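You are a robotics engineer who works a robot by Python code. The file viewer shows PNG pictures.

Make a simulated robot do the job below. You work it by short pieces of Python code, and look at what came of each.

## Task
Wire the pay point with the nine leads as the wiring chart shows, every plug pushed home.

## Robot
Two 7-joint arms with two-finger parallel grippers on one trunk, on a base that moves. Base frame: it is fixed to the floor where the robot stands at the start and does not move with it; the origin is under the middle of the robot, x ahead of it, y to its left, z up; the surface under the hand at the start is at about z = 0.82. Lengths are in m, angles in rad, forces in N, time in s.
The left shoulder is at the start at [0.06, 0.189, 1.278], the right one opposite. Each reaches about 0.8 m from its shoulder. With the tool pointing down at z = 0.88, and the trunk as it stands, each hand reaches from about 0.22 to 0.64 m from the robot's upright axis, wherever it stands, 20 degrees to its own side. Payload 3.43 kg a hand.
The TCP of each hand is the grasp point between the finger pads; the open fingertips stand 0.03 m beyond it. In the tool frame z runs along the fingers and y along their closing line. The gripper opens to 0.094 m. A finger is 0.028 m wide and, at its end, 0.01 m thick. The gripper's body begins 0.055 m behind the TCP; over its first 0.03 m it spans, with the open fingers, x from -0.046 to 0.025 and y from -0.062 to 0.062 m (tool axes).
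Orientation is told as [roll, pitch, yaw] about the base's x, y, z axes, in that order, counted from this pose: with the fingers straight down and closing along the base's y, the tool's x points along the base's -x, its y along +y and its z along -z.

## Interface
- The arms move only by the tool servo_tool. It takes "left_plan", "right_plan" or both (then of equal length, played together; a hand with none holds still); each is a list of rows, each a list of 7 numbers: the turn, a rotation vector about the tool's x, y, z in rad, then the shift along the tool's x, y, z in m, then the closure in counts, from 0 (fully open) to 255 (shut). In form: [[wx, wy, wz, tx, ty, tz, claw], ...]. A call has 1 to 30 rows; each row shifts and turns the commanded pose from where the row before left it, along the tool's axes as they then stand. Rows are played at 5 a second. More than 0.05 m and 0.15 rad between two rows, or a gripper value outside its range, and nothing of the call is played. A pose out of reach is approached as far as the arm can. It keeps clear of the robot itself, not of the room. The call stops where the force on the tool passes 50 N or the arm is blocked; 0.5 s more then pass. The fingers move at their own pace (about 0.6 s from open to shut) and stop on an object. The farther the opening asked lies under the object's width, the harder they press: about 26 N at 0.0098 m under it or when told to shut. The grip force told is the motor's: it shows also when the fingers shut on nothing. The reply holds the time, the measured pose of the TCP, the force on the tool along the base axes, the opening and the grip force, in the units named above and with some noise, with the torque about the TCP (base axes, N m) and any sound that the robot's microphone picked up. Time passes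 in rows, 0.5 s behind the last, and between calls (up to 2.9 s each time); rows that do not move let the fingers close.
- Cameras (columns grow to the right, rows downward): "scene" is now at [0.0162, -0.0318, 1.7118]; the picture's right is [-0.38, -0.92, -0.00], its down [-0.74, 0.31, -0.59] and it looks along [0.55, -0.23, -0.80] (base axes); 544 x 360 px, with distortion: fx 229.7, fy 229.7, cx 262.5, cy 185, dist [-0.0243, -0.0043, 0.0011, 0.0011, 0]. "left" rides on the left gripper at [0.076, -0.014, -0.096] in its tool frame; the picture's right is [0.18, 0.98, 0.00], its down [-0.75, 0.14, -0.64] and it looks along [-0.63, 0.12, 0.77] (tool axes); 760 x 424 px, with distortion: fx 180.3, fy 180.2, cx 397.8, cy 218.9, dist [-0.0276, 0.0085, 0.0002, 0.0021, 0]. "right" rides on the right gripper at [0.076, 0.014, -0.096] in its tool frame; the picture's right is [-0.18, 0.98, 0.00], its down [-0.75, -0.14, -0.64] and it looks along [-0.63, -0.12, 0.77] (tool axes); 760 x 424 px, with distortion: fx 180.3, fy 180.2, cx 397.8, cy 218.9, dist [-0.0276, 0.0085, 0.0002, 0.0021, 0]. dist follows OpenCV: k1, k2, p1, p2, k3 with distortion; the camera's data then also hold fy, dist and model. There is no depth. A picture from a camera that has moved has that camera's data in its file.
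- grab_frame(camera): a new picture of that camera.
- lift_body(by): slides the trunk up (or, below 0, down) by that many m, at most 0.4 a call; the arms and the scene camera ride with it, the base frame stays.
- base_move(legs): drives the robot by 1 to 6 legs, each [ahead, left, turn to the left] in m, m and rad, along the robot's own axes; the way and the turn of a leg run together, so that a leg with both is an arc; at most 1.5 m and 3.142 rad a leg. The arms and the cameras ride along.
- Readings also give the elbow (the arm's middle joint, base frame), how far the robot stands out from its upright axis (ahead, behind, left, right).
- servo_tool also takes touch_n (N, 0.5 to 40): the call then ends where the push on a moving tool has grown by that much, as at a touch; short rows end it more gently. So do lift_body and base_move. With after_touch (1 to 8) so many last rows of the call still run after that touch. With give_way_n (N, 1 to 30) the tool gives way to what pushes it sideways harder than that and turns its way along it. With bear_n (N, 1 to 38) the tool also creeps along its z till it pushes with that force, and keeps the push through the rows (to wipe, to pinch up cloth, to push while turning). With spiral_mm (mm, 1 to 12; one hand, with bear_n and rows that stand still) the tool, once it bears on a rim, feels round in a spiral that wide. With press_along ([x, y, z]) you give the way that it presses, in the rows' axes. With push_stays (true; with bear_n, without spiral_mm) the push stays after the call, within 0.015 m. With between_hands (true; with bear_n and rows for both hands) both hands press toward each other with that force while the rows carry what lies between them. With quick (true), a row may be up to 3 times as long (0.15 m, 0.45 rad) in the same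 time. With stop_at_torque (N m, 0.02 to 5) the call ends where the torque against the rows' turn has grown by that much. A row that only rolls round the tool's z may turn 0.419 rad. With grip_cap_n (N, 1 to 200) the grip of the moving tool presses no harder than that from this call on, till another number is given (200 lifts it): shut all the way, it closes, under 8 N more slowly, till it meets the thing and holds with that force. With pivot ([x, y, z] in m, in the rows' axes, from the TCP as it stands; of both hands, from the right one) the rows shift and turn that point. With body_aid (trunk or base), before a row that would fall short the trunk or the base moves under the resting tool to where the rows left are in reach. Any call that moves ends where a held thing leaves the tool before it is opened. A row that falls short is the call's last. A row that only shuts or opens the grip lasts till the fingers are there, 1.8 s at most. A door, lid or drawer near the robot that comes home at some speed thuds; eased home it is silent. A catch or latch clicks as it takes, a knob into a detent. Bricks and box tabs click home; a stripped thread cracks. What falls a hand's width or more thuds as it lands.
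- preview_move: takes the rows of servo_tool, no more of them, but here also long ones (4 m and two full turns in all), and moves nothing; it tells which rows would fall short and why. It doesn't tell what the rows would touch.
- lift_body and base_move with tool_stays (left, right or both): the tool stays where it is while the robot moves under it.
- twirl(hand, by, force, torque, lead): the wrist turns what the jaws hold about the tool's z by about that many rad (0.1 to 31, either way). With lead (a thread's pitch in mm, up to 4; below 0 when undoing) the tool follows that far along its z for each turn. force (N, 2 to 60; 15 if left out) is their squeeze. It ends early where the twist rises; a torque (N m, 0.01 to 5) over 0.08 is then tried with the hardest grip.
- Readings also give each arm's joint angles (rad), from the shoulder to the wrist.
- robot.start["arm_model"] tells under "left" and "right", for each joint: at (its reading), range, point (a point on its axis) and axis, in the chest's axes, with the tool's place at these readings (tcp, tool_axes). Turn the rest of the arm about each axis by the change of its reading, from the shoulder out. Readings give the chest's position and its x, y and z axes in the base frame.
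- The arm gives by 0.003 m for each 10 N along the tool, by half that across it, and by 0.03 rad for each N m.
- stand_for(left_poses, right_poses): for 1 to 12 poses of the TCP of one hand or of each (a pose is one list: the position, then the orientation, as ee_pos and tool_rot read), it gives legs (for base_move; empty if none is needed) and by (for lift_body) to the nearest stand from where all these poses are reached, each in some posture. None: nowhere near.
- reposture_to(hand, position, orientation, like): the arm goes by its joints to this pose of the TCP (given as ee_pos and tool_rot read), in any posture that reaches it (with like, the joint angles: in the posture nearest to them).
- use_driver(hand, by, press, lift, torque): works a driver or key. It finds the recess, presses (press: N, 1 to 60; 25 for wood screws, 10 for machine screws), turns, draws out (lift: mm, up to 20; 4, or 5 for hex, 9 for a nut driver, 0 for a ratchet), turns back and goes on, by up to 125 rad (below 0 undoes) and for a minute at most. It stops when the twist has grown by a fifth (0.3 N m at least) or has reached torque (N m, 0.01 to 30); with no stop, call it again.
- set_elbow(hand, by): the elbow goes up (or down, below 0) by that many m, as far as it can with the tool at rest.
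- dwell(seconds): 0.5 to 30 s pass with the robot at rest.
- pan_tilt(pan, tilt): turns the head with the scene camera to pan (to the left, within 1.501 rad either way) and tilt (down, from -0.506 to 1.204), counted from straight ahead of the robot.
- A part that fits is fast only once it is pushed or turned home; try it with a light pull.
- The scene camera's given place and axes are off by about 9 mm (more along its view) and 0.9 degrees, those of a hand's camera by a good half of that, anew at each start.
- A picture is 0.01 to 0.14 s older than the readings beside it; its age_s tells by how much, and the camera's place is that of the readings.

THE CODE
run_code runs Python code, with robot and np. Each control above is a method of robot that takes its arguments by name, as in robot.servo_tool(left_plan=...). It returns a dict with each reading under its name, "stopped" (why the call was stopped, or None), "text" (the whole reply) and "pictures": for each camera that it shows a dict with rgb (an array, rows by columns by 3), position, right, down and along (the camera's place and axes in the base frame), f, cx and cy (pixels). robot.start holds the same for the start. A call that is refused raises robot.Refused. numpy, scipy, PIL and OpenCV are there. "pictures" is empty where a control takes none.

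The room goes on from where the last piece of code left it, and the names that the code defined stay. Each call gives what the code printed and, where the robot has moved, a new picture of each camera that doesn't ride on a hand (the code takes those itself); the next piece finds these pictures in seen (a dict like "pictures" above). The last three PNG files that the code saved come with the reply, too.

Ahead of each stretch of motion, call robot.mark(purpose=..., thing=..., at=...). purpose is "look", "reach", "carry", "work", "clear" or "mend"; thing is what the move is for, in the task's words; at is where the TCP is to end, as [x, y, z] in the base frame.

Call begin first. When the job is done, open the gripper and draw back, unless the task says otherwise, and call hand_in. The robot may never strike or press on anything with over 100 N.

Request:
begin()

```text
The code runs in /workdir/runs/start0.
clock: 0.0
left_ee_pos: [0.2857, 0.0207, 1.2546]
left_tool_rot: [0.0, 0.0, 0.0]
left_ft_force: [-0.2, -0.1, 0.8]
left_moment: [0.0, -0.01, 0.03]
left_finger_gap: 0.0942
left_grasp_force: 0.1
left_joint angles: [-0.639, 0.007, 0.03, 2.168, 0.0, 0.935, 0.639]
left_elbow: [0.0941, 0.1655, 1.5941]
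right_ee_pos: [0.3353, -0.2429, 1.2087]
right_tool_rot: [0.001, 0.0, -0.001]
right_ft_force: [0.2, 0.1, -0.6]
right_moment: [0.03, -0.01, 0.01]
right_finger_gap: 0.0938
right_grasp_force: 0.0
right_joint angles: [0.194, -0.009, 0.225, 2.159, 0.0, 0.766, -0.194]
right_elbow: [0.1265, -0.204, 1.5869]
trunk travel left (down, up): [-0.85, 0.14]
robot x, y, heading: [-0.0024, -0.0001, -0.0]
stands out: [0.383, 0.23, 0.28, 0.305]
chest position: [0.0003, -0.001, 1.2774]
chest axes: [[1.0, 0.0, -0.0006], [0.0, 1.0, 0.0005], [0.0006, -0.0005, 1.0]]
head pan, tilt: [-0.391, 0.934]
at 0 s; pictures: scene
```

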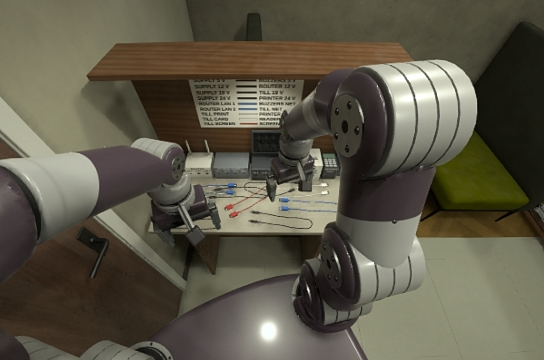

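```python
import numpy as np, cv2
from PIL import Image
print(robot.start.keys())
print(robot.start['text'])
print(robot.start['arm_model'])
def save(p,name,s=2):
    im=Image.fromarray(p['rgb']); im=im.resize((im.width*s,im.height*s),Image.LANCZOS); im.save(name)
P={}
for c in ['scene','left','right']:
    r=robot.grab_frame(camera=c)
    P[c]=r['pictures'][c]
    print({k:v for k,v in P[c].items() if k!='rgb'})
    save(P[c],c+'.png',3 if c=='scene' else 2)
print(r.keys())
```

```text
dict_keys(['stopped', 'text', 'clock', 'left_ee_pos', 'left_tool_rot', 'left_ft_force', 'left_moment', 'left_finger_gap', 'left_grasp_force', 'left_joint angles', 'left_elbow', 'right_ee_pos', 'right_tool_rot', 'right_ft_force', 'right_moment', 'right_finger_gap', 'right_grasp_force', 'right_joint angles', 'right_elbow', 'trunk travel left (down, up)', 'robot x, y, heading', 'stands out', 'chest position', 'chest axes', 'head pan, tilt', 'pictures', 'arm_model'])
clock: 0.0
left_ee_pos: [0.2857, 0.0207, 1.2546]
left_tool_rot: [0.0, 0.0, 0.0]
left_ft_force: [-0.2, -0.1, 0.8]
left_moment: [0.0, -0.01, 0.03]
left_finger_gap: 0.0942
left_grasp_force: 0.1
left_joint angles: [-0.639, 0.007, 0.03, 2.168, 0.0, 0.935, 0.639]
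left_elbow: [0.0941, 0.1655, 1.5941]
right_ee_pos: [0.3353, -0.2429, 1.2087]
right_tool_rot: [0.001, 0.0, -0.001]
right_ft_force: [0.2, 0.1, -0.6]
right_moment: [0.03, -0.01, 0.01]
right_finger_gap: 0.0938
right_grasp_force: 0.0
right_joint angles: [0.194, -0.009, 0.225, 2.159, 0.0, 0.766, -0.194]
right_elbow: [0.1265, -0.204, 1.5869]
trunk travel left (down, up): [-0.85, 0.14]
robot x, y, heading: [-0.0024, -0.0001, -0.0]
stands out: [0.383, 0.23, 0.28, 0.305]
chest position: [0.0003, -0.001, 1.2774]
chest axes: [[1.0, 0.0, -0.0006], [0.0, 1.0, 0.0005], [0.0006, -0.0005, 1.0]]
head pan, tilt: [-0.391, 0.934]
{'left': {'at': [-0.63809, 0.00733, 0.02985, 2.16822, 0.0, 0.93637, 0.63827], 'range': [[-2.25147, 2.25147], [-0.31416, 2.70526], [-0.45379, 1.65806], [0.03491, 2.56563], [-2.86234, 2.86234], [-2.00713, 0.95993], [-3.00197, 3.00197]], 'point': [[0.0593, 0.1894, -0.0997], [0.0592, 0.1894, 0.0003], [0.0601, 0.1888, 0.1591], [0.0925, 0.1647, 0.3165], [0.165, 0.111, 0.2932], [0.2841, 0.0227, 0.1843], [0.2841, 0.0226, 0.1143]], 'axis': [[-0.0006, 0.0005, 1.0], [0.5957, 0.8032, 0.0], [0.5957, 0.8032, 0.0], [0.5957, 0.8032, 0.0], [-0.6472, 0.4801, 0.5922], [0.5957, 0.8032, 0.0], [-0.0006, 0.0004, 1.0]], 'slides': [False, False, False, False, False, False, False], 'tcp': [0.2842, 0.0226, -0.0207], 'tool_axes': [[-1.0, 0.0, -0.0006], [0.0, 1.0, -0.0004], [0.0006, -0.0004, -1.0]]}, 'right': {'at': [0.19373, -0.00908, 0.22602, 2.15915, -0.00017, 0.76568, -0.19356], 'range': [[-2.25147, 2.25147], [-0.31416, 2.70526], [-0.45379, 1.65806], [0.03491, 2.56563], [-2.86234, 2.86234], [-2.00713, 0.95993], [-3.00197, 3.00197]], 'point': [[0.0593, -0.1883, -0.0995], [0.0592, -0.1882, 0.0005], [0.0577, -0.1879, 0.1593], [0.1244, -0.2009, 0.3069], [0.2078, -0.2173, 0.2686], [0.333, -0.2418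, 0.1361], [0.333, -0.2419, 0.0661]], 'axis': [[0.0006, -0.0005, -1.0], [0.1924, 0.9813, -0.0004], [0.1924, 0.9813, -0.0004], [0.1924, 0.9813, -0.0004], [0.6804, -0.1337, -0.7205], [0.1924, 0.9813, -0.0004], [0.0005, -0.0005, -1.0]], 'slides': [False, False, False, False, False, False, False], 'tcp': [0.3331, -0.242, -0.0689], 'tool_axes': [[-1.0, 0.0, -0.0005], [0.0, 1.0, -0.0005], [0.0005, -0.0005, -1.0]]}}
{'position': array([ 0.0162, -0.0318,  1.7118]), 'right': array([-3.810e-01, -9.246e-01, -2.000e-04]), 'down': array([-0.7433,  0.3064, -0.5947]), 'along': array([ 0.5499, -0.2264, -0.804 ]), 'f': 229.7, 'cx': 262.5, 'cy': 185.0, 'fy': 229.7, 'dist': array([-0.0243, -0.0043,  0.0011,  0.0011,  0.    ]), 'model': 'radial', 'age_s': 0.038}
{'position': array([0.2085, 0.0077, 1.3523]), 'right': array([-0.1846,  0.9828,  0.001 ]), 'down': array([0.7545, 0.141 , 0.6409]), 'along': array([ 0.6298,  0.1191, -0.7676]), 'f': 180.3, 'cx': 397.8, 'cy': 218.9, 'fy': 180.2, 'dist': array([-0.0276,  0.0085,  0.0002,  0.0021,  0.    ]), 'model': 'radial', 'age_s': 0.039}
{'position': array([ 0.2593, -0.2281,  1.3037]), 'right': array([1.847e-01, 9.828e-01, 7.000e-04]), 'down': array([ 0.7534, -0.142 ,  0.642 ]), 'along': array([ 0.631 , -0.1181, -0.7667]), 'f': 180.3, 'cx': 397.8, 'cy': 218.9, 'fy': 180.2, 'dist': array([-0.0276,  0.0085,  0.0002,  0.0021,  0.    ]), 'model': 'radial', 'age_s': 0.021}
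dict_keys(['stopped', 'text', 'taken', 'pictures'])
at 0 s; pictures: scene.png, left.png, right.png
```

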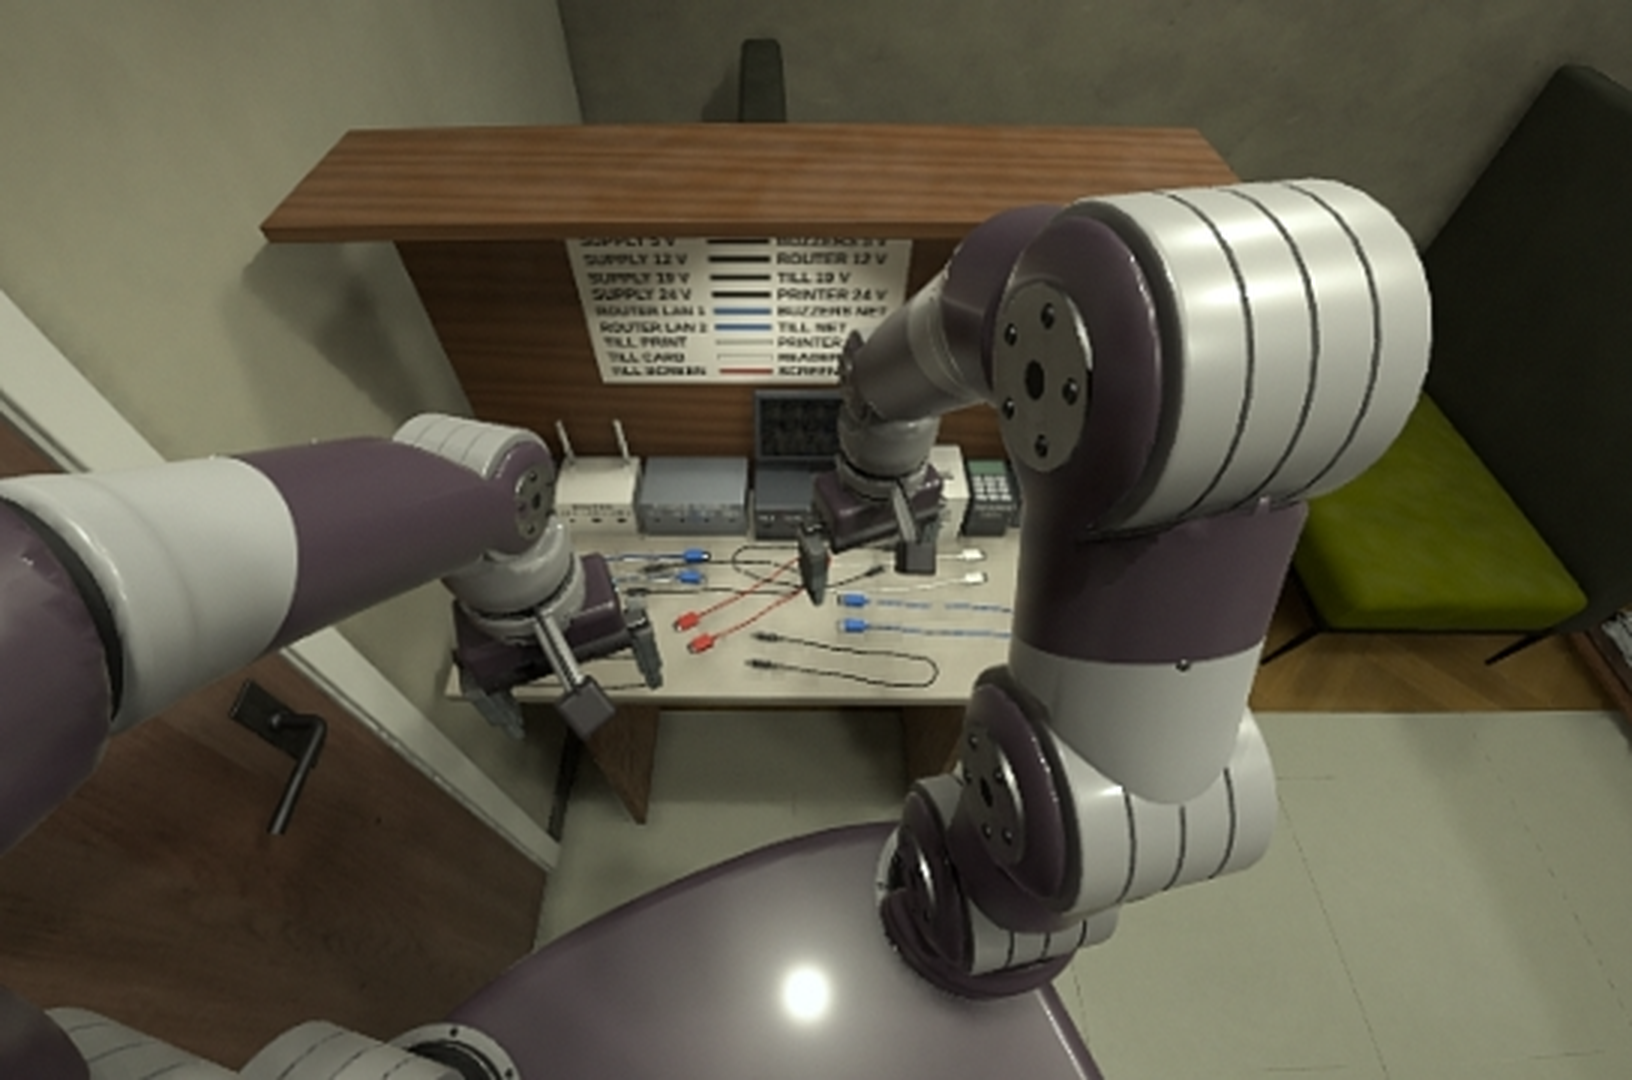

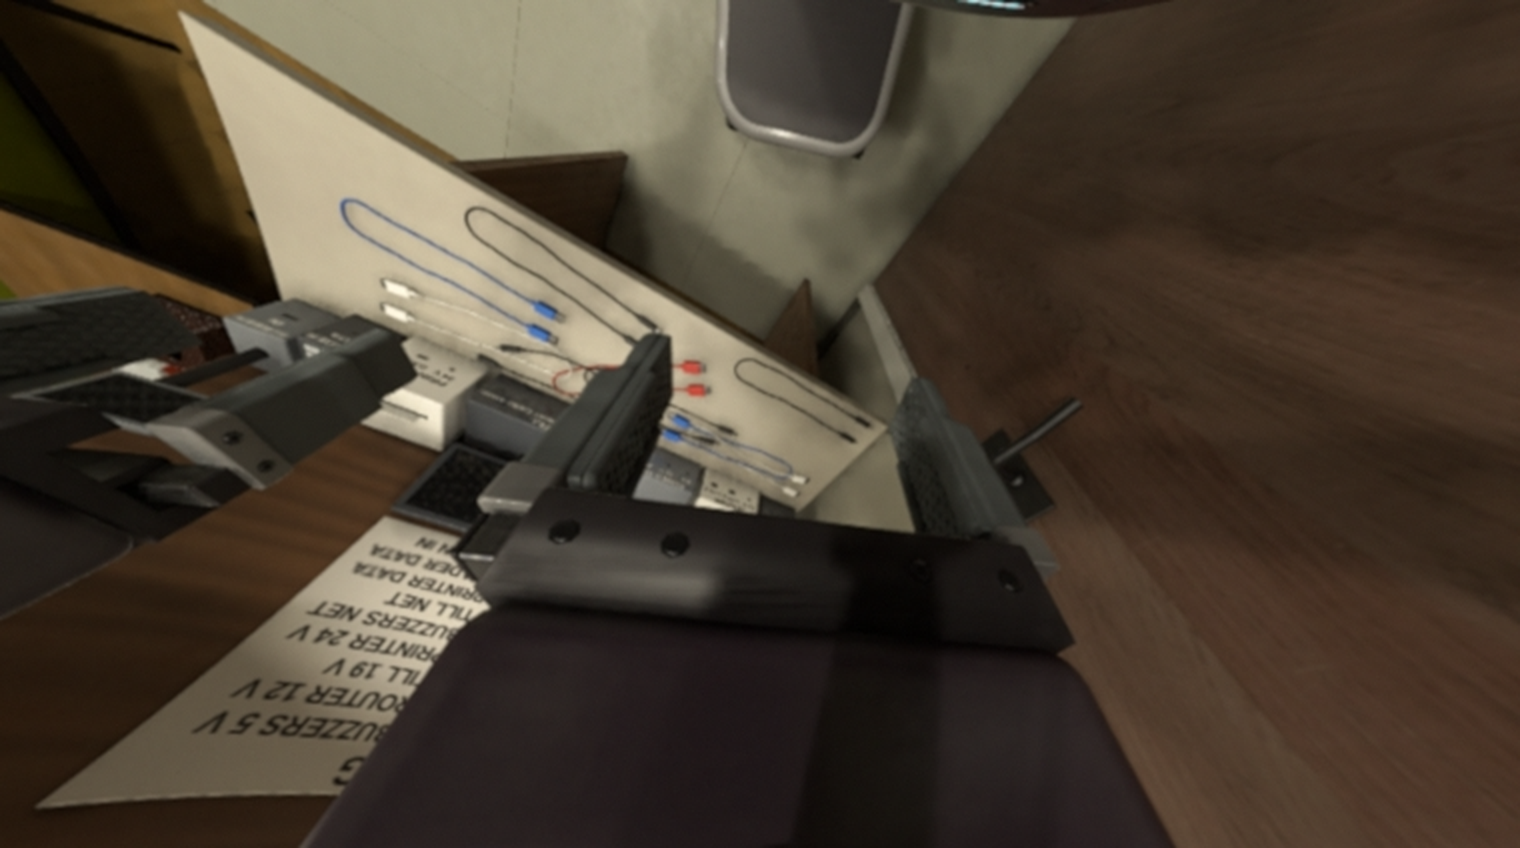

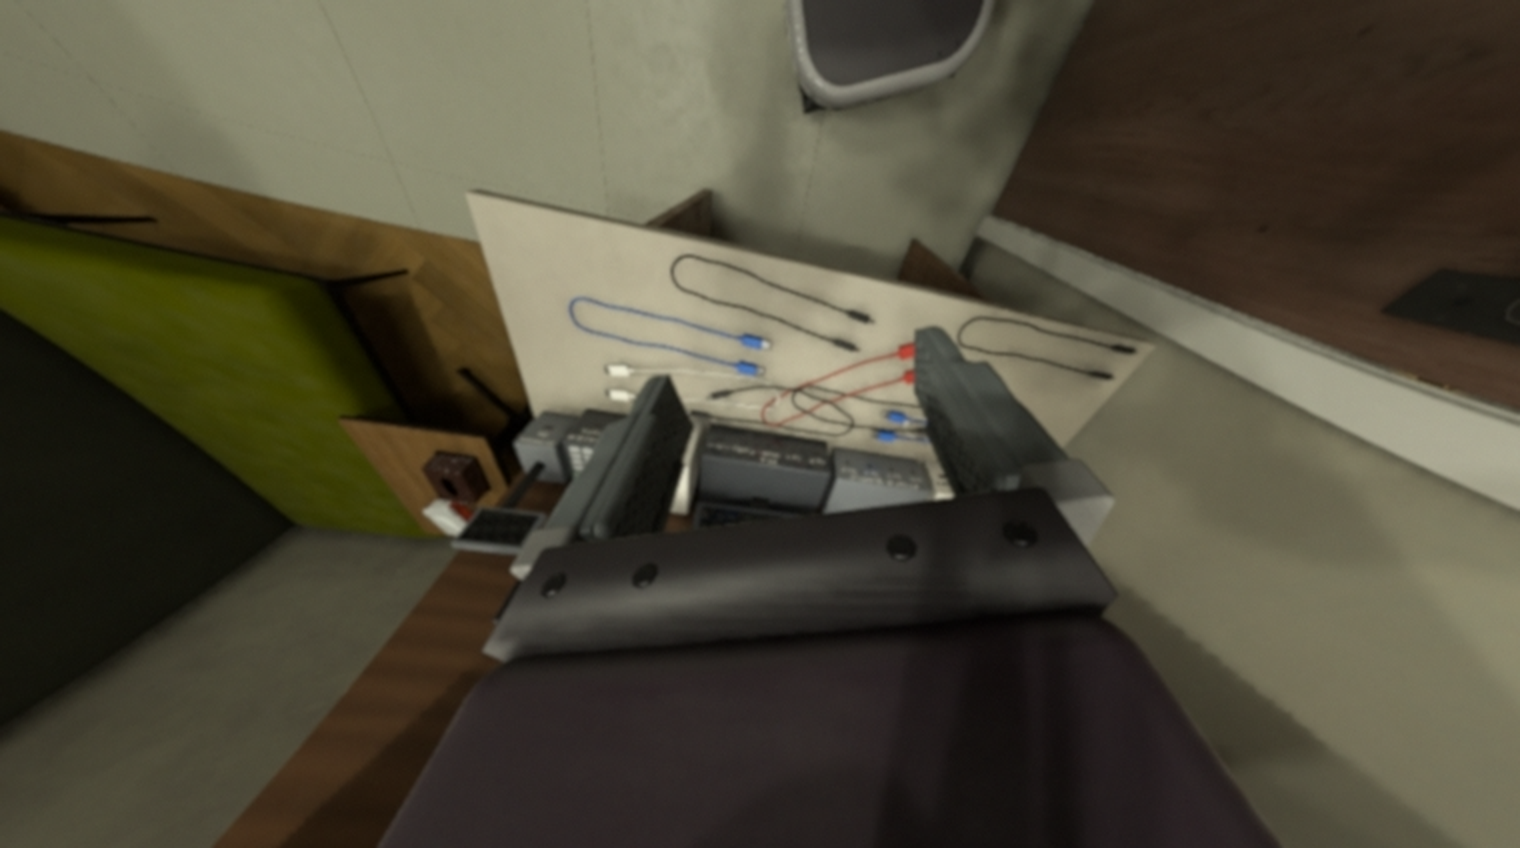

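```python
from scipy.spatial.transform import Rotation as Rot
def Kd(p):
    return np.array([[p['f'],0,p['cx']],[0,p['fy'],p['cy']],[0,0,1.]]), np.array(p['dist'],float)
def camR(p):
    R=np.stack([p['right'],p['down'],p['along']],1)
    u,s,v=np.linalg.svd(R); return u@v
def proj(p,X):
    X=np.asarray(X,float); sh=X.shape[:-1]
    Y=(X.reshape(-1,3)-p['position'])@camR(p)
    z=np.maximum(Y[:,2],1e-4); x=Y[:,0]/z; y=Y[:,1]/z
    k1,k2,p1,p2,k3=p['dist']; r2=x*x+y*y
    bad=(Y[:,2]<=1e-3)|(r2>9)
    f=1+k1*r2+k2*r2*r2+k3*r2**3
    xd=x*f+2*p1*x*y+p2*(r2+2*x*x); yd=y*f+p1*(r2+2*y*y)+2*p2*x*y
    uv=np.stack([p['f']*xd+p['cx'],p['fy']*yd+p['cy']],1); uv[bad]=-1e4
    return uv.reshape(sh+(2,))
def ray(p,uv):
    uv=np.asarray(uv,float).reshape(-1,2)
    xd=(uv[:,0]-p['cx'])/p['f']; yd=(uv[:,1]-p['cy'])/p['fy']
    x,y=xd.copy(),yd.copy(); k1,k2,p1,p2,k3=p['dist']
    for i in range(50):
        r2=x*x+y*y; f=1+k1*r2+k2*r2*r2+k3*r2**3
        x=(xd-(2*p1*x*y+p2*(r2+2*x*x)))/f; y=(yd-(p1*(r2+2*y*y)+2*p2*x*y))/f
    d=np.stack([x,y,np.ones_like(x)],1)@camR(p).T
    return d/np.linalg.norm(d,axis=1,keepdims=True)
def onz(p,uv,z=0.82):
    d=ray(p,uv); t=(z-p['position'][2])/d[:,2]
    return p['position']+d*t[:,None]
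def tri(obs):
    A=np.zeros((3,3)); b=np.zeros(3)
    for p,uv in obs:
        d=ray(p,uv)[0]; M=np.eye(3)-np.outer(d,d); A+=M; b+=M@p['position']
    X=np.linalg.solve(A,b)
    return X,[np.round(proj(p,X)-np.array(uv),1) for p,uv in obs]
np.set_printoptions(precision=4,suppress=True,linewidth=160)
S=P['scene']
print('scene front edge',onz(S,np.array([[446,697],[960,700]])/3))
print('right cam',onz(P['right'],np.array([[468,193],[1155,347],[1068,442]])/2))
print('left cam',onz(P['left'],np.array([[180,12],[886,429],[800,510]])/2))
print('device base',onz(S,np.array([[640,534],[745,534],[755,540],[970,535]])/3))
print(tri([(P['right'],np.array([468,193])/2),(P['left'],np.array([180,12])/2)]))
print(tri([(P['right'],np.array([1155,347])/2),(P['left'],np.array([886,429])/2),(S,np.array([446,697])/3)]))
```

```text
scene front edge [[ 0.58    0.2562  0.82  ]
 [ 0.302  -0.4095  0.82  ]]
right cam [[ 0.2325 -0.6017  0.82  ]
 [ 0.584   0.2456  0.82  ]
 [ 0.7569  0.1729  0.82  ]]
left cam [[ 0.2324 -0.5885  0.82  ]
 [ 0.5926  0.2538  0.82  ]
 [ 0.8572  0.1404  0.82  ]]
device base [[ 0.7588 -0.0743  0.82  ]
 [ 0.6926 -0.2346  0.82  ]
 [ 0.6747 -0.2454  0.82  ]
 [ 0.5496 -0.5764  0.82  ]]
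(array([ 0.2323, -0.6261,  0.7874]), [array([0.8, 0.7]), array([-1.8, -1.7])])
(array([0.594 , 0.2594, 0.8074]), [array([0.3, 0.4]), array([ 0.6, -1.6]), array([ 0.1, -1.3])])
at 0 s; pictures: none, as the robot has not moved
```

```python
TH=-0.391
def Rz(a): return np.array([[np.cos(a),-np.sin(a),0],[np.sin(a),np.cos(a),0],[0,0,1]])
RD=Rz(TH)
def D2B(x): return np.asarray(x,float)@RD.T
def B2D(x): return np.asarray(x,float)@RD
def topview(p,name=None,u=(0.40,0.95),v=(-0.52,0.52),z=0.82,res=0.0007,grid=0.05):
    us=np.arange(u[1],u[0],-res); vs=np.arange(v[1],v[0],-res)
    V,U=np.meshgrid(vs,us)
    X=D2B(np.stack([U,V,np.full_like(U,z)],-1))
    uv=proj(p,X).astype(np.float32)
    im=cv2.remap(p['rgb'],uv[...,0],uv[...,1],cv2.INTER_CUBIC)
    im=np.ascontiguousarray(im)
    if grid:
        for a in np.arange(np.ceil(u[0]/grid)*grid,u[1],grid):
            r=int(round((u[1]-a)/res)); cv2.line(im,(0,r),(10,r),(255,255,0),1); cv2.putText(im,'%.3g'%a,(12,r+4),0,0.4,(255,255,0),1)
            for b in np.arange(np.ceil(v[0]/grid)*grid,v[1],grid):
                c=int(round((v[1]-b)/res)); cv2.drawMarker(im,(c,r),(0,200,0),cv2.MARKER_CROSS,5,1)
        for b in np.arange(np.ceil(v[0]/grid)*grid,v[1],grid):
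            c=int(round((v[1]-b)/res)); cv2.line(im,(c,0),(c,10),(255,255,0),1); cv2.putText(im,'%.3g'%round(b,4),(c-15,22),0,0.4,(255,255,0),1)
    if name: Image.fromarray(im).save(name)
    return im
for c in P: topview(P[c],'top_'+c+'.png')
```

```text
at 0 s; pictures: top_scene.png, top_left.png, top_right.png
```

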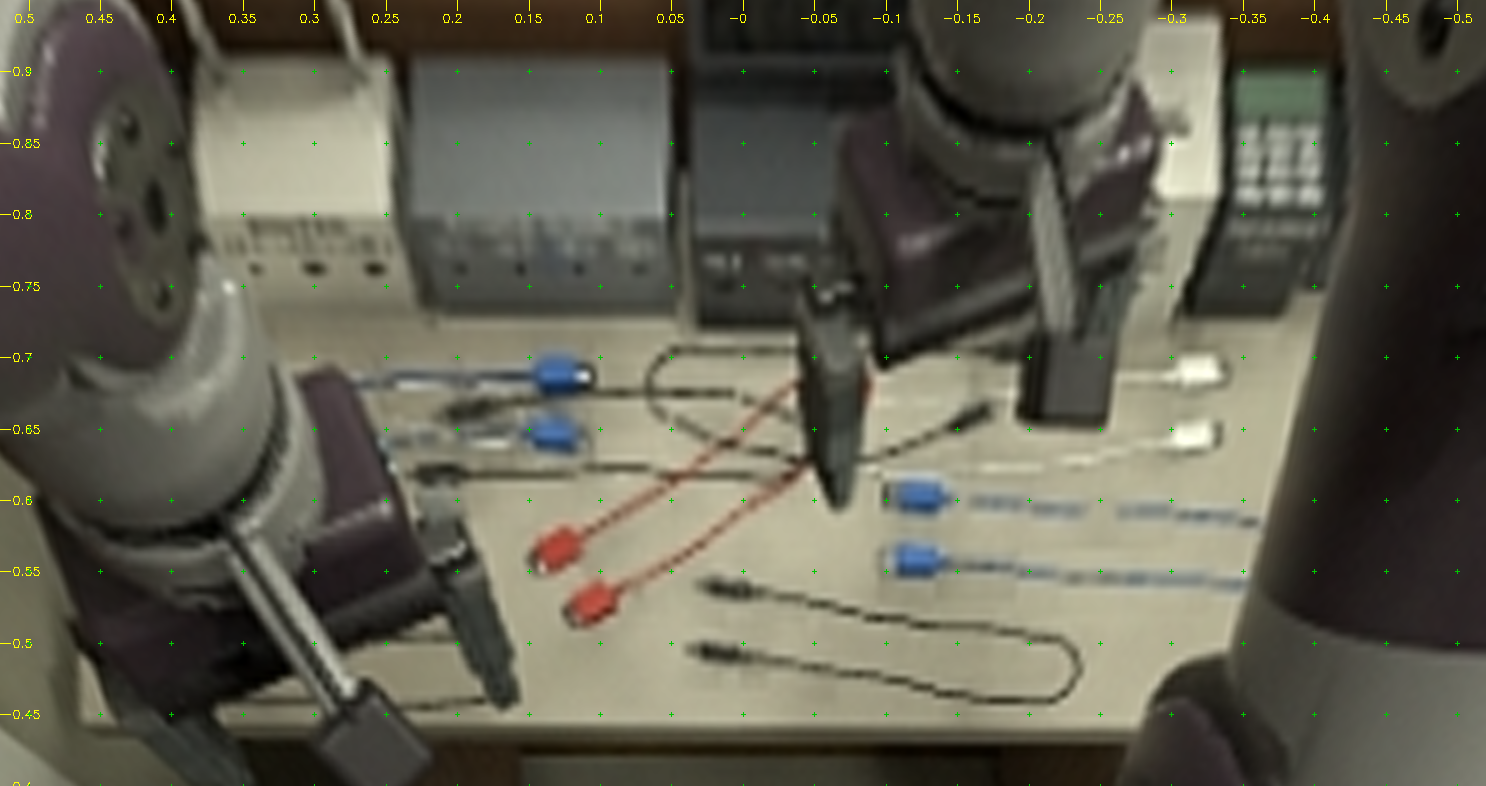

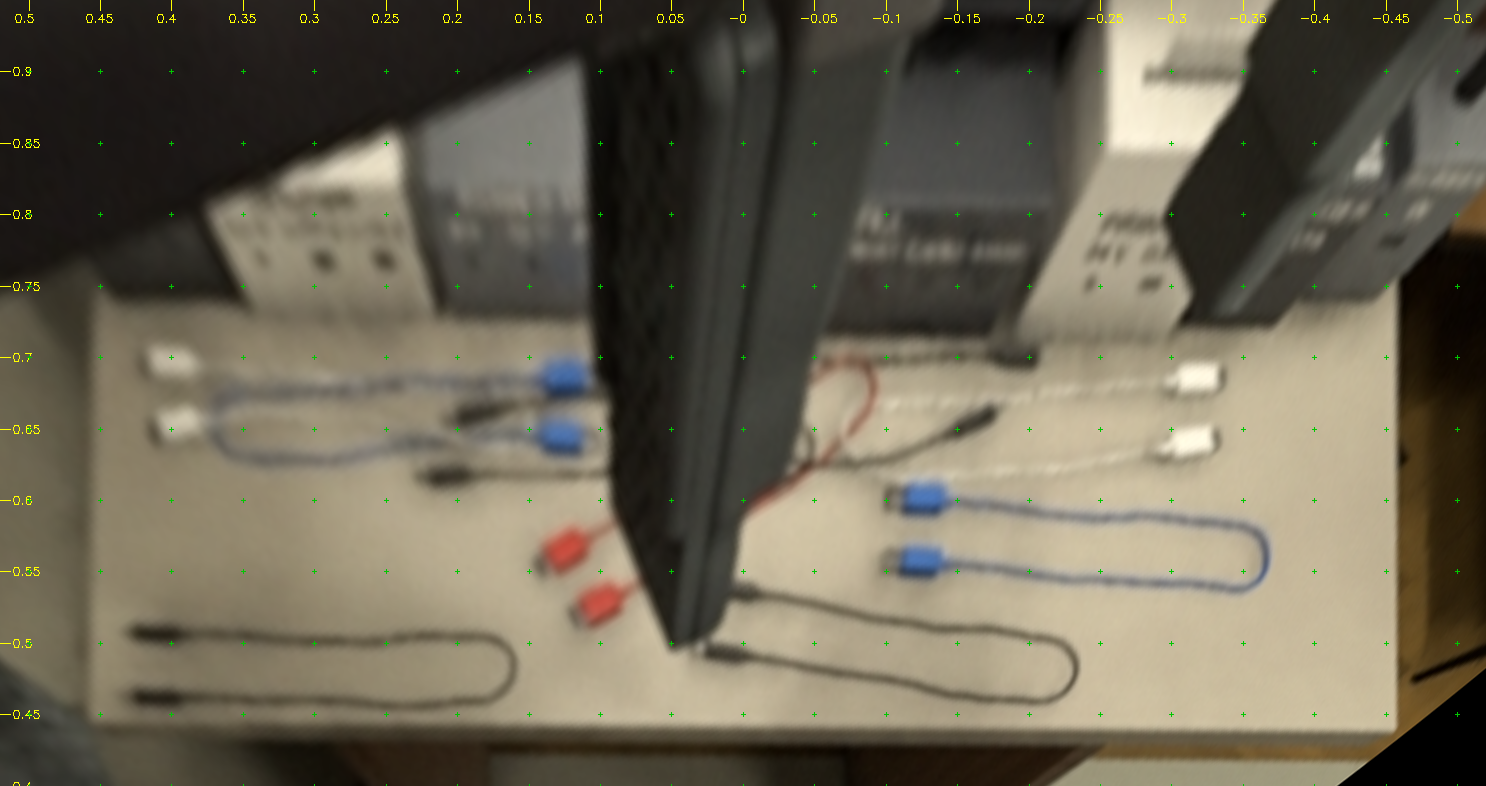

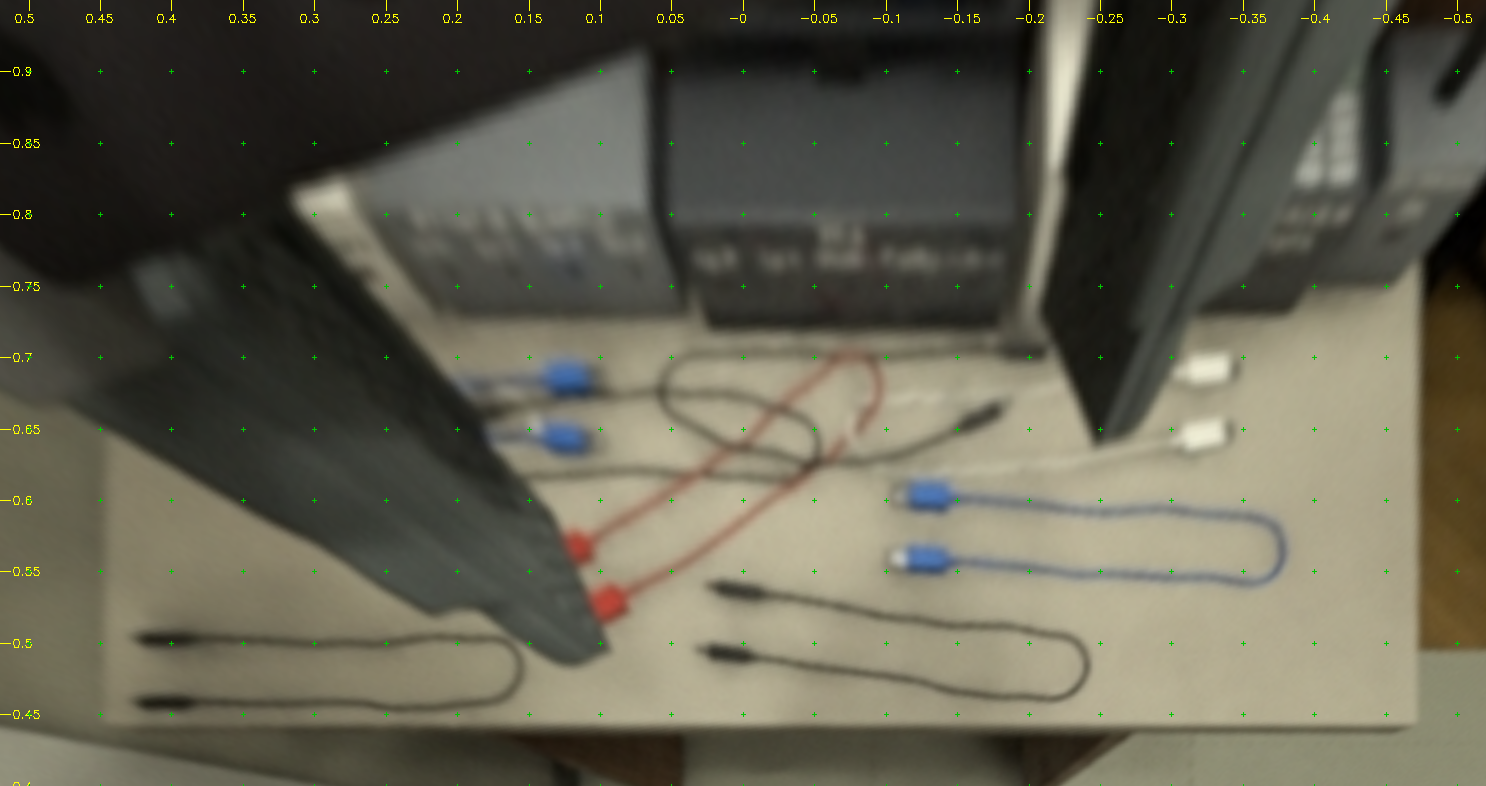

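```python
def onplaneD(p,uv,axis,val):
    d=B2D(ray(p,uv)); o=B2D(p['position']); t=(val-o[axis])/d[:,axis]
    return o+d*t[:,None]
print('shelf L',onplaneD(S,np.array([[262,232],[263,240],[350,130]])/3,1,0.46))
print('shelf R',onplaneD(S,np.array([[1197,128]])/3,1,-0.46))
print('panel L',onplaneD(S,np.array([[395,242],[475,412]])/3,1,0.46))
print('desk back', B2D(onz(P['left'],np.array([[800,510]])/2)))
print('supply top',onplaneD(S,np.array([[640,505],[745,505]])/3,0,0.73))
print('chart', [ (B2D(a[0]),a[1]) for a in [tri([(S,np.array([604,381])/3),(P['left'],np.array([388,518])/2)])]])
print('chart on u=.85',onplaneD(S,np.array([[604,381],[566,240],[913,240]])/3,0,0.86), onplaneD(P['left'],np.array([[388,518],[38,805]])/2,0,0.86))
print('till screen',onplaneD(S,np.array([[755,392],[755,462]])/3,0,0.80),onplaneD(P['left'],np.array([[392,510],[450,443]])/2,0,0.80))
print('base front', B2D(onz(P['right'],np.array([[830,107],[950,72],[800,60]])/2,0.25)),B2D(onz(P['left'],np.array([[740,125],[860,152]])/2,0.25)))
print(tri([(P['right'],np.array([810,108])/2),(P['left'],np.array([731,127])/2)]))
a=tri([(P['right'],np.array([710,190])/2),(P['left'],np.array([626,153])/2)]);print(B2D(a[0]),a[1])
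a=tri([(P['right'],np.array([914,240])/2),(P['left'],np.array([806,280])/2),(S,np.array([642,822])/3)]);print(B2D(a[0]),a[1])
print('wall', B2D(onz(P['right'],np.array([[985,218]])/2,0.0)),B2D(onz(S,np.array([[555,860],[535,945]])/3,0.0)))
def crop(p,box,name,s=6):
    im=Image.fromarray(p['rgb']).crop(box); im=im.resize((im.width*s,im.height*s),Image.BICUBIC); im.save(name)
crop(S,(170,70,350,240),'a.png',7)
im=Image.fromarray(P['left']['rgb']).crop((0,80,460,424)).rotate(180); im.resize((im.width*3,im.height*3),Image.BICUBIC).save('b.png')
```

```text
shelf L [[0.6322 0.46   1.3934]
 [0.6276 0.46   1.3882]
 [0.8444 0.46   1.396 ]]
shelf R [[ 0.823 -0.46   1.404]]
panel L [[0.832  0.46   1.2715]
 [0.8328 0.46   0.9945]]
desk back [[0.739  0.4565 0.82  ]]
supply top [[0.73   0.2079 0.8932]
 [0.73   0.0435 0.8929]]
chart [(array([0.3452, 0.0685, 1.3584]), [array([16.8, 35.9]), array([-45.4, 201.9])])]
chart on u=.85 [[ 0.86    0.2562  1.0308]
 [ 0.86    0.2572  1.2556]
 [ 0.86   -0.1811  1.2542]] [[ 0.86   -0.1831  1.036 ]
 [ 0.86   -0.188   1.3062]]
till screen [[0.8    0.0236 1.0593]
 [0.8    0.029  0.9166]] [[ 0.8    -0.1628  1.0528]
 [ 0.8    -0.1772  0.9242]]
base front [[ 0.2553 -0.0512  0.25  ]
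 [ 0.1517  0.1787  0.25  ]
 [ 0.198  -0.1307  0.25  ]] [[ 0.2348 -0.0392  0.25  ]
 [ 0.1218  0.2279  0.25  ]]
(array([ 0.2047, -0.178 ,  0.0318]), [array([0.4, 1.2]), array([-0.2, -1.2])])
[ 0.5085 -0.3613 -0.1162] [array([0.2, 0.3]), array([-0.1, -0.4])]
[ 0.5075  0.3397 -0.06  ] [array([0.3, 0.8]), array([-0.1, -0.5]), array([0.1, 0.3])]
wall [[0.39   0.5095 0.    ]] [[0.4054 0.5223 0.    ]
 [0.2285 0.5327 0.    ]]
at 0 s; pictures: a.png, b.png
```

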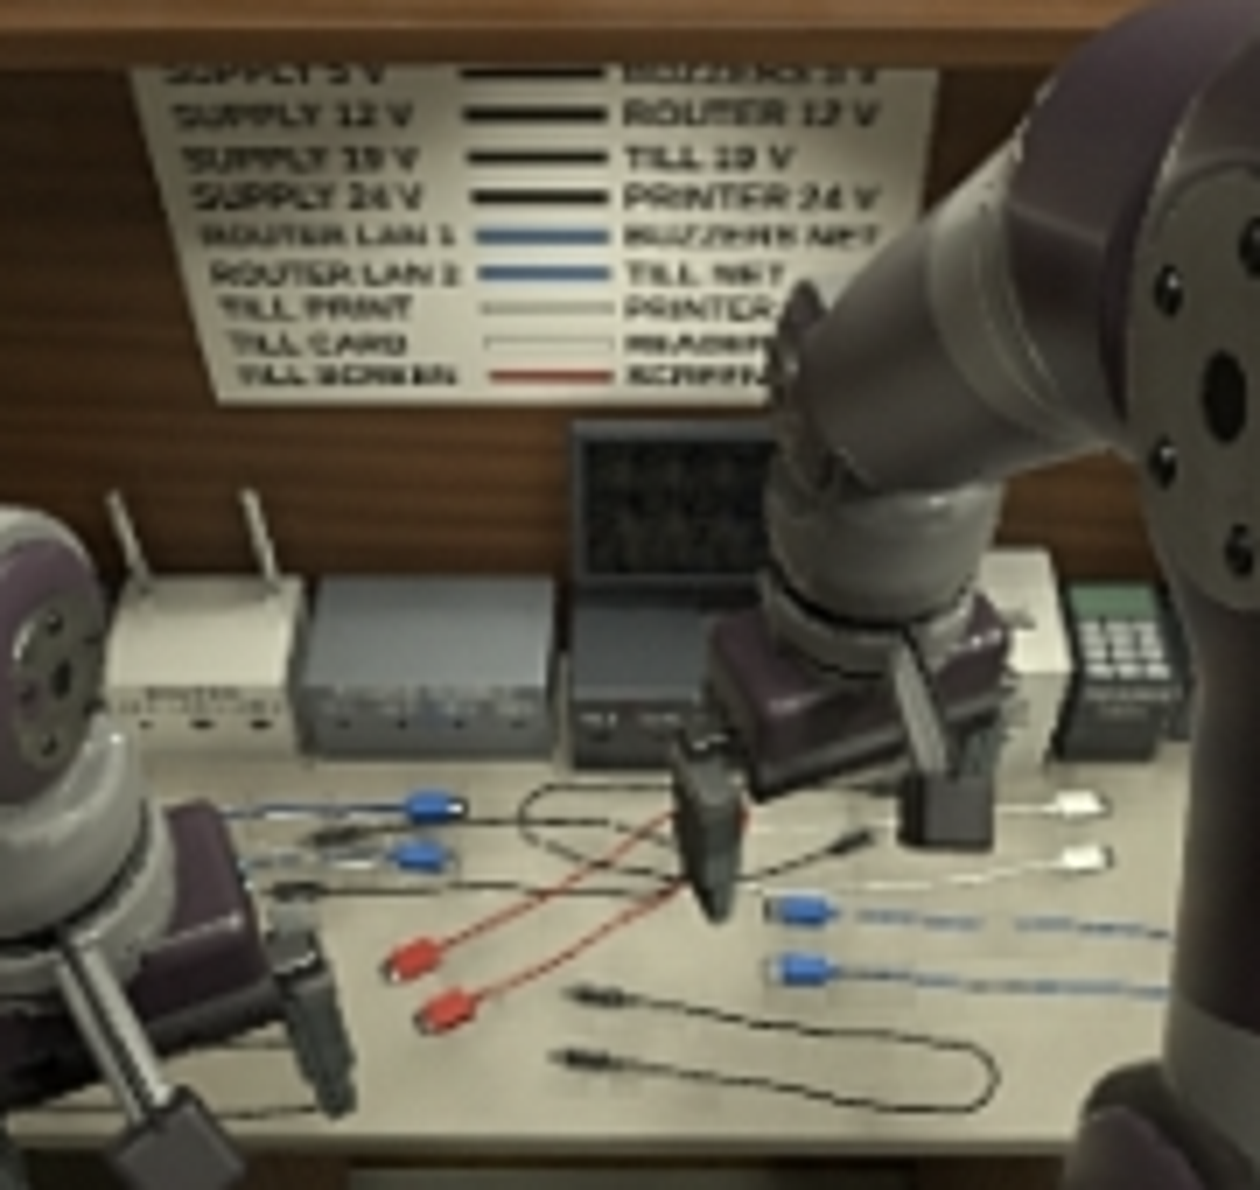

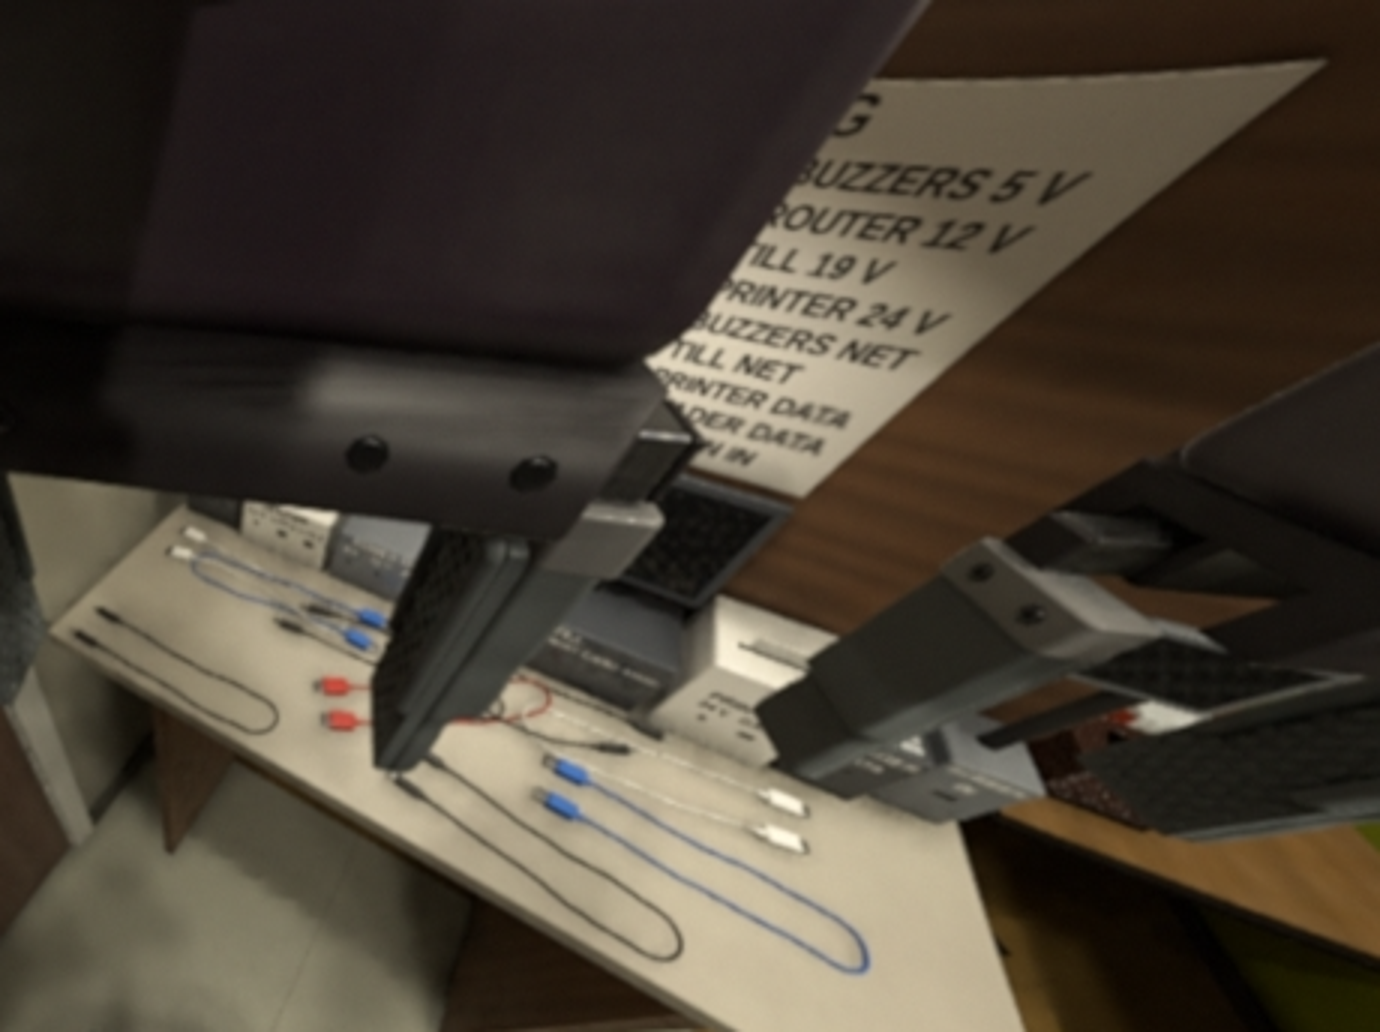

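```python
from scipy.optimize import least_squares
R0=np.diag([-1.,1,-1])
def rpy2R(r): return Rot.from_euler('xyz',r).as_matrix()@R0
def R2rpy(R): return Rot.from_matrix(R@R0).as_euler('xyz')
AM=robot.start['arm_model']
def fk(h,q):
    m=AM[h]; T=np.eye(4); pts=[]
    for i in range(7):
        a=np.array(m['axis'][i]); a/=np.linalg.norm(a); p=np.array(m['point'][i])
        pts.append((T@np.r_[p,1])[:3])
        R=Rot.from_rotvec(a*(q[i]-m['at'][i])).as_matrix(); A=np.eye(4); A[:3,:3]=R; A[:3,3]=p-R@p
        T=T@A
    return (T@np.r_[m['tcp'],1])[:3], T[:3,:3]@np.array(m['tool_axes']).T, np.array(pts)
def ik(h,p,R,q0):
    rg=np.array(AM[h]['range'])
    def f(q):
        a,b,_=fk(h,q); return np.r_[(a-p)*10,Rot.from_matrix(b.T@R).as_rotvec(),0.003*(q-q0)]
    s=least_squares(f,np.clip(q0,rg[:,0]+.03,rg[:,1]-.03),bounds=(rg[:,0]+.02,rg[:,1]-.02))
    return s.x,np.linalg.norm(s.fun[:6])
for ub in [0.16,0.2,0.23]:
  for zc in [1.277,1.22]:
    out=[]
    for (u,v,z,yaw) in [(0.72,0.42,0.88,0),(0.70,-0.05,0.88,0),(0.70,-0.12,0.88,0),(0.70,0.40,0.85,1.57),(0.70,0.40,0.93,1.57),(0.46,0.41,0.85,1.57),(0.49,0.0,0.85,1.57),(0.49,0.0,0.97,1.57),(0.56,0.25,1.02,0),(0.46,0.19,0.85,0)]:
        q,e=ik('left',np.array([u-ub,v,z-zc]),rpy2R([0,0,yaw]),np.array([0,0.6,0.4,1.4,0,0.7,0]))
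        out.append(round(e,3))
    print(ub,zc,out)
print('handle',onplaneD(S,np.array([[320,720],[275,830]])/3,1,0.46))
print('printer top',onplaneD(P['left'],np.array([[460-690/3,424-672/3]]),0,0.712))
```

```text
0.16 1.277 [np.float64(0.0), np.float64(0.0), np.float64(0.059), np.float64(0.0), np.float64(0.0), np.float64(0.0), np.float64(0.0), np.float64(0.0), np.float64(0.0), np.float64(0.0)]
0.16 1.22 [np.float64(0.0), np.float64(0.0), np.float64(0.034), np.float64(0.0), np.float64(0.0), np.float64(0.0), np.float64(0.0), np.float64(0.0), np.float64(0.0), np.float64(0.0)]
0.2 1.277 [np.float64(0.0), np.float64(0.0), np.float64(0.0), np.float64(0.0), np.float64(0.0), np.float64(0.0), np.float64(0.0), np.float64(0.0), np.float64(0.0), np.float64(0.0)]
0.2 1.22 [np.float64(0.0), np.float64(0.0), np.float64(0.0), np.float64(0.0), np.float64(0.0), np.float64(0.0), np.float64(0.0), np.float64(0.0), np.float64(0.0), np.float64(0.0)]
0.23 1.277 [np.float64(0.0), np.float64(0.0), np.float64(0.0), np.float64(0.0), np.float64(0.0), np.float64(0.0), np.float64(0.0), np.float64(0.0), np.float64(0.0), np.float64(0.0)]
0.23 1.22 [np.float64(0.0), np.float64(0.0), np.float64(0.0), np.float64(0.0), np.float64(0.0), np.float64(0.0), np.float64(0.0), np.float64(0.0), np.float64(0.0), np.float64(0.0)]
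handle [[0.307  0.46   1.0476]
 [0.1969 0.46   1.0477]]
printer top [[ 0.712  -0.1748  0.9096]]
at 0 s; pictures: none, as the robot has not moved
```

```python
ST={}
def upd(r):
    for k,v in r.items():
        if k not in('pictures','text'): ST[k]=v
    return r
upd(robot.start)
def pose(h):
    return B2D(np.array(ST[h+'_ee_pos'])), RD.T@rpy2R(ST[h+'_tool_rot'])
FR=[]
def snap(c,tag=''):
    r=robot.grab_frame(camera=c); p=r['pictures'][c]; p['cam']=c; p['tag']=tag; p['id']=len(FR)
    if c!='scene':
        p['tp']=np.array(ST[c+'_ee_pos']); p['tR']=rpy2R(ST[c+'_tool_rot']); p['gap']=ST[c+'_finger_gap']
    FR.append(p); return p
for c in P: snap(c,'start')
robot.mark(purpose='reach',thing='the pay point desk with the leads',at=list(D2B([0.535,-0.243,1.21])))
r=upd(robot.base_move(legs=[[0.1975,-0.039,TH]])); print(r['text'])
r=upd(robot.pan_tilt(pan=0.0,tilt=1.05)); print(r['text'])
for c in P: snap(c,'stand')
save(FR[-3],'a.png',3); topview(FR[-2],'b.png'); topview(FR[-1],'c.png')
print(pose('left'),pose('right'))
```

```text
clock: 2.1
left_ee_pos: [0.4578, -0.1663, 1.2556]
left_tool_rot: [0.002, 0.003, -0.394]
left_ft_force: [-0.5, -1.0, 0.0]
left_moment: [0.01, 0.0, 0.01]
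left_finger_gap: 0.0942
left_grasp_force: 0.0
left_joint angles: [-0.637, 0.009, 0.03, 2.168, 0.0, 0.937, 0.637]
left_elbow: [0.3329, 0.0399, 1.595]
right_ee_pos: [0.3997, -0.4303, 1.2075]
right_tool_rot: [0.001, 0.003, -0.396]
right_ft_force: [0.0, 0.0, -0.8]
right_moment: [0.01, 0.03, 0.01]
right_finger_gap: 0.0938
right_grasp_force: 0.1
right_joint angles: [0.195, -0.009, 0.225, 2.159, 0.0, 0.768, -0.195]
right_elbow: [0.2224, -0.3125, 1.5824]
trunk travel left (down, up): [-0.85, 0.14]
robot x, y, heading: [0.1824, -0.0717, -0.398]
stands out: [0.385, 0.263, 0.279, 0.306]
chest position: [0.1856, -0.077, 1.2779]
chest axes: [[0.9231, -0.3846, -0.002], [0.3846, 0.9231, 0.0009], [0.0015, -0.0016, 1.0]]
head pan, tilt: [-0.391, 0.934]
clock: 3.4
left_ee_pos: [0.4548, -0.1656, 1.2556]
left_tool_rot: [0.002, 0.001, -0.394]
left_ft_force: [0.5, 0.0, -0.1]
left_moment: [0.0, -0.01, 0.0]
left_finger_gap: 0.0942
left_grasp_force: 0.0
left_joint angles: [-0.637, 0.009, 0.03, 2.168, 0.0, 0.937, 0.637]
left_elbow: [0.3329, 0.0399, 1.595]
right_ee_pos: [0.3986, -0.4289, 1.2077]
right_tool_rot: [0.001, 0.001, -0.396]
right_ft_force: [0.6, -0.8, 0.3]
right_moment: [-0.02, 0.03, 0.01]
right_finger_gap: 0.0938
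right_grasp_force: 0.0
right_joint angles: [0.195, -0.009, 0.225, 2.159, 0.0, 0.768, -0.195]
right_elbow: [0.2224, -0.3125, 1.5824]
trunk travel left (down, up): [-0.85, 0.14]
robot x, y, heading: [0.1823, -0.0716, -0.398]
stands out: [0.383, 0.263, 0.28, 0.305]
chest position: [0.1842, -0.0769, 1.2773]
chest axes: [[0.9231, -0.3846, -0.0007], [0.3846, 0.9231, 0.0005], [0.0004, -0.0007, 1.0]]
head pan, tilt: [0.0, 1.051]
(array([0.4836, 0.0202, 1.2556]), array([[-1.   ,  0.003, -0.001],
       [ 0.003,  1.   ,  0.002],
       [ 0.001,  0.002, -1.   ]])) (array([ 0.532 , -0.2446,  1.2077]), array([[-1.   ,  0.005, -0.001],
       [ 0.005,  1.   ,  0.001],
       [ 0.001,  0.001, -1.   ]]))
at 3 s; pictures: scene, a.png, b.png, c.png
```

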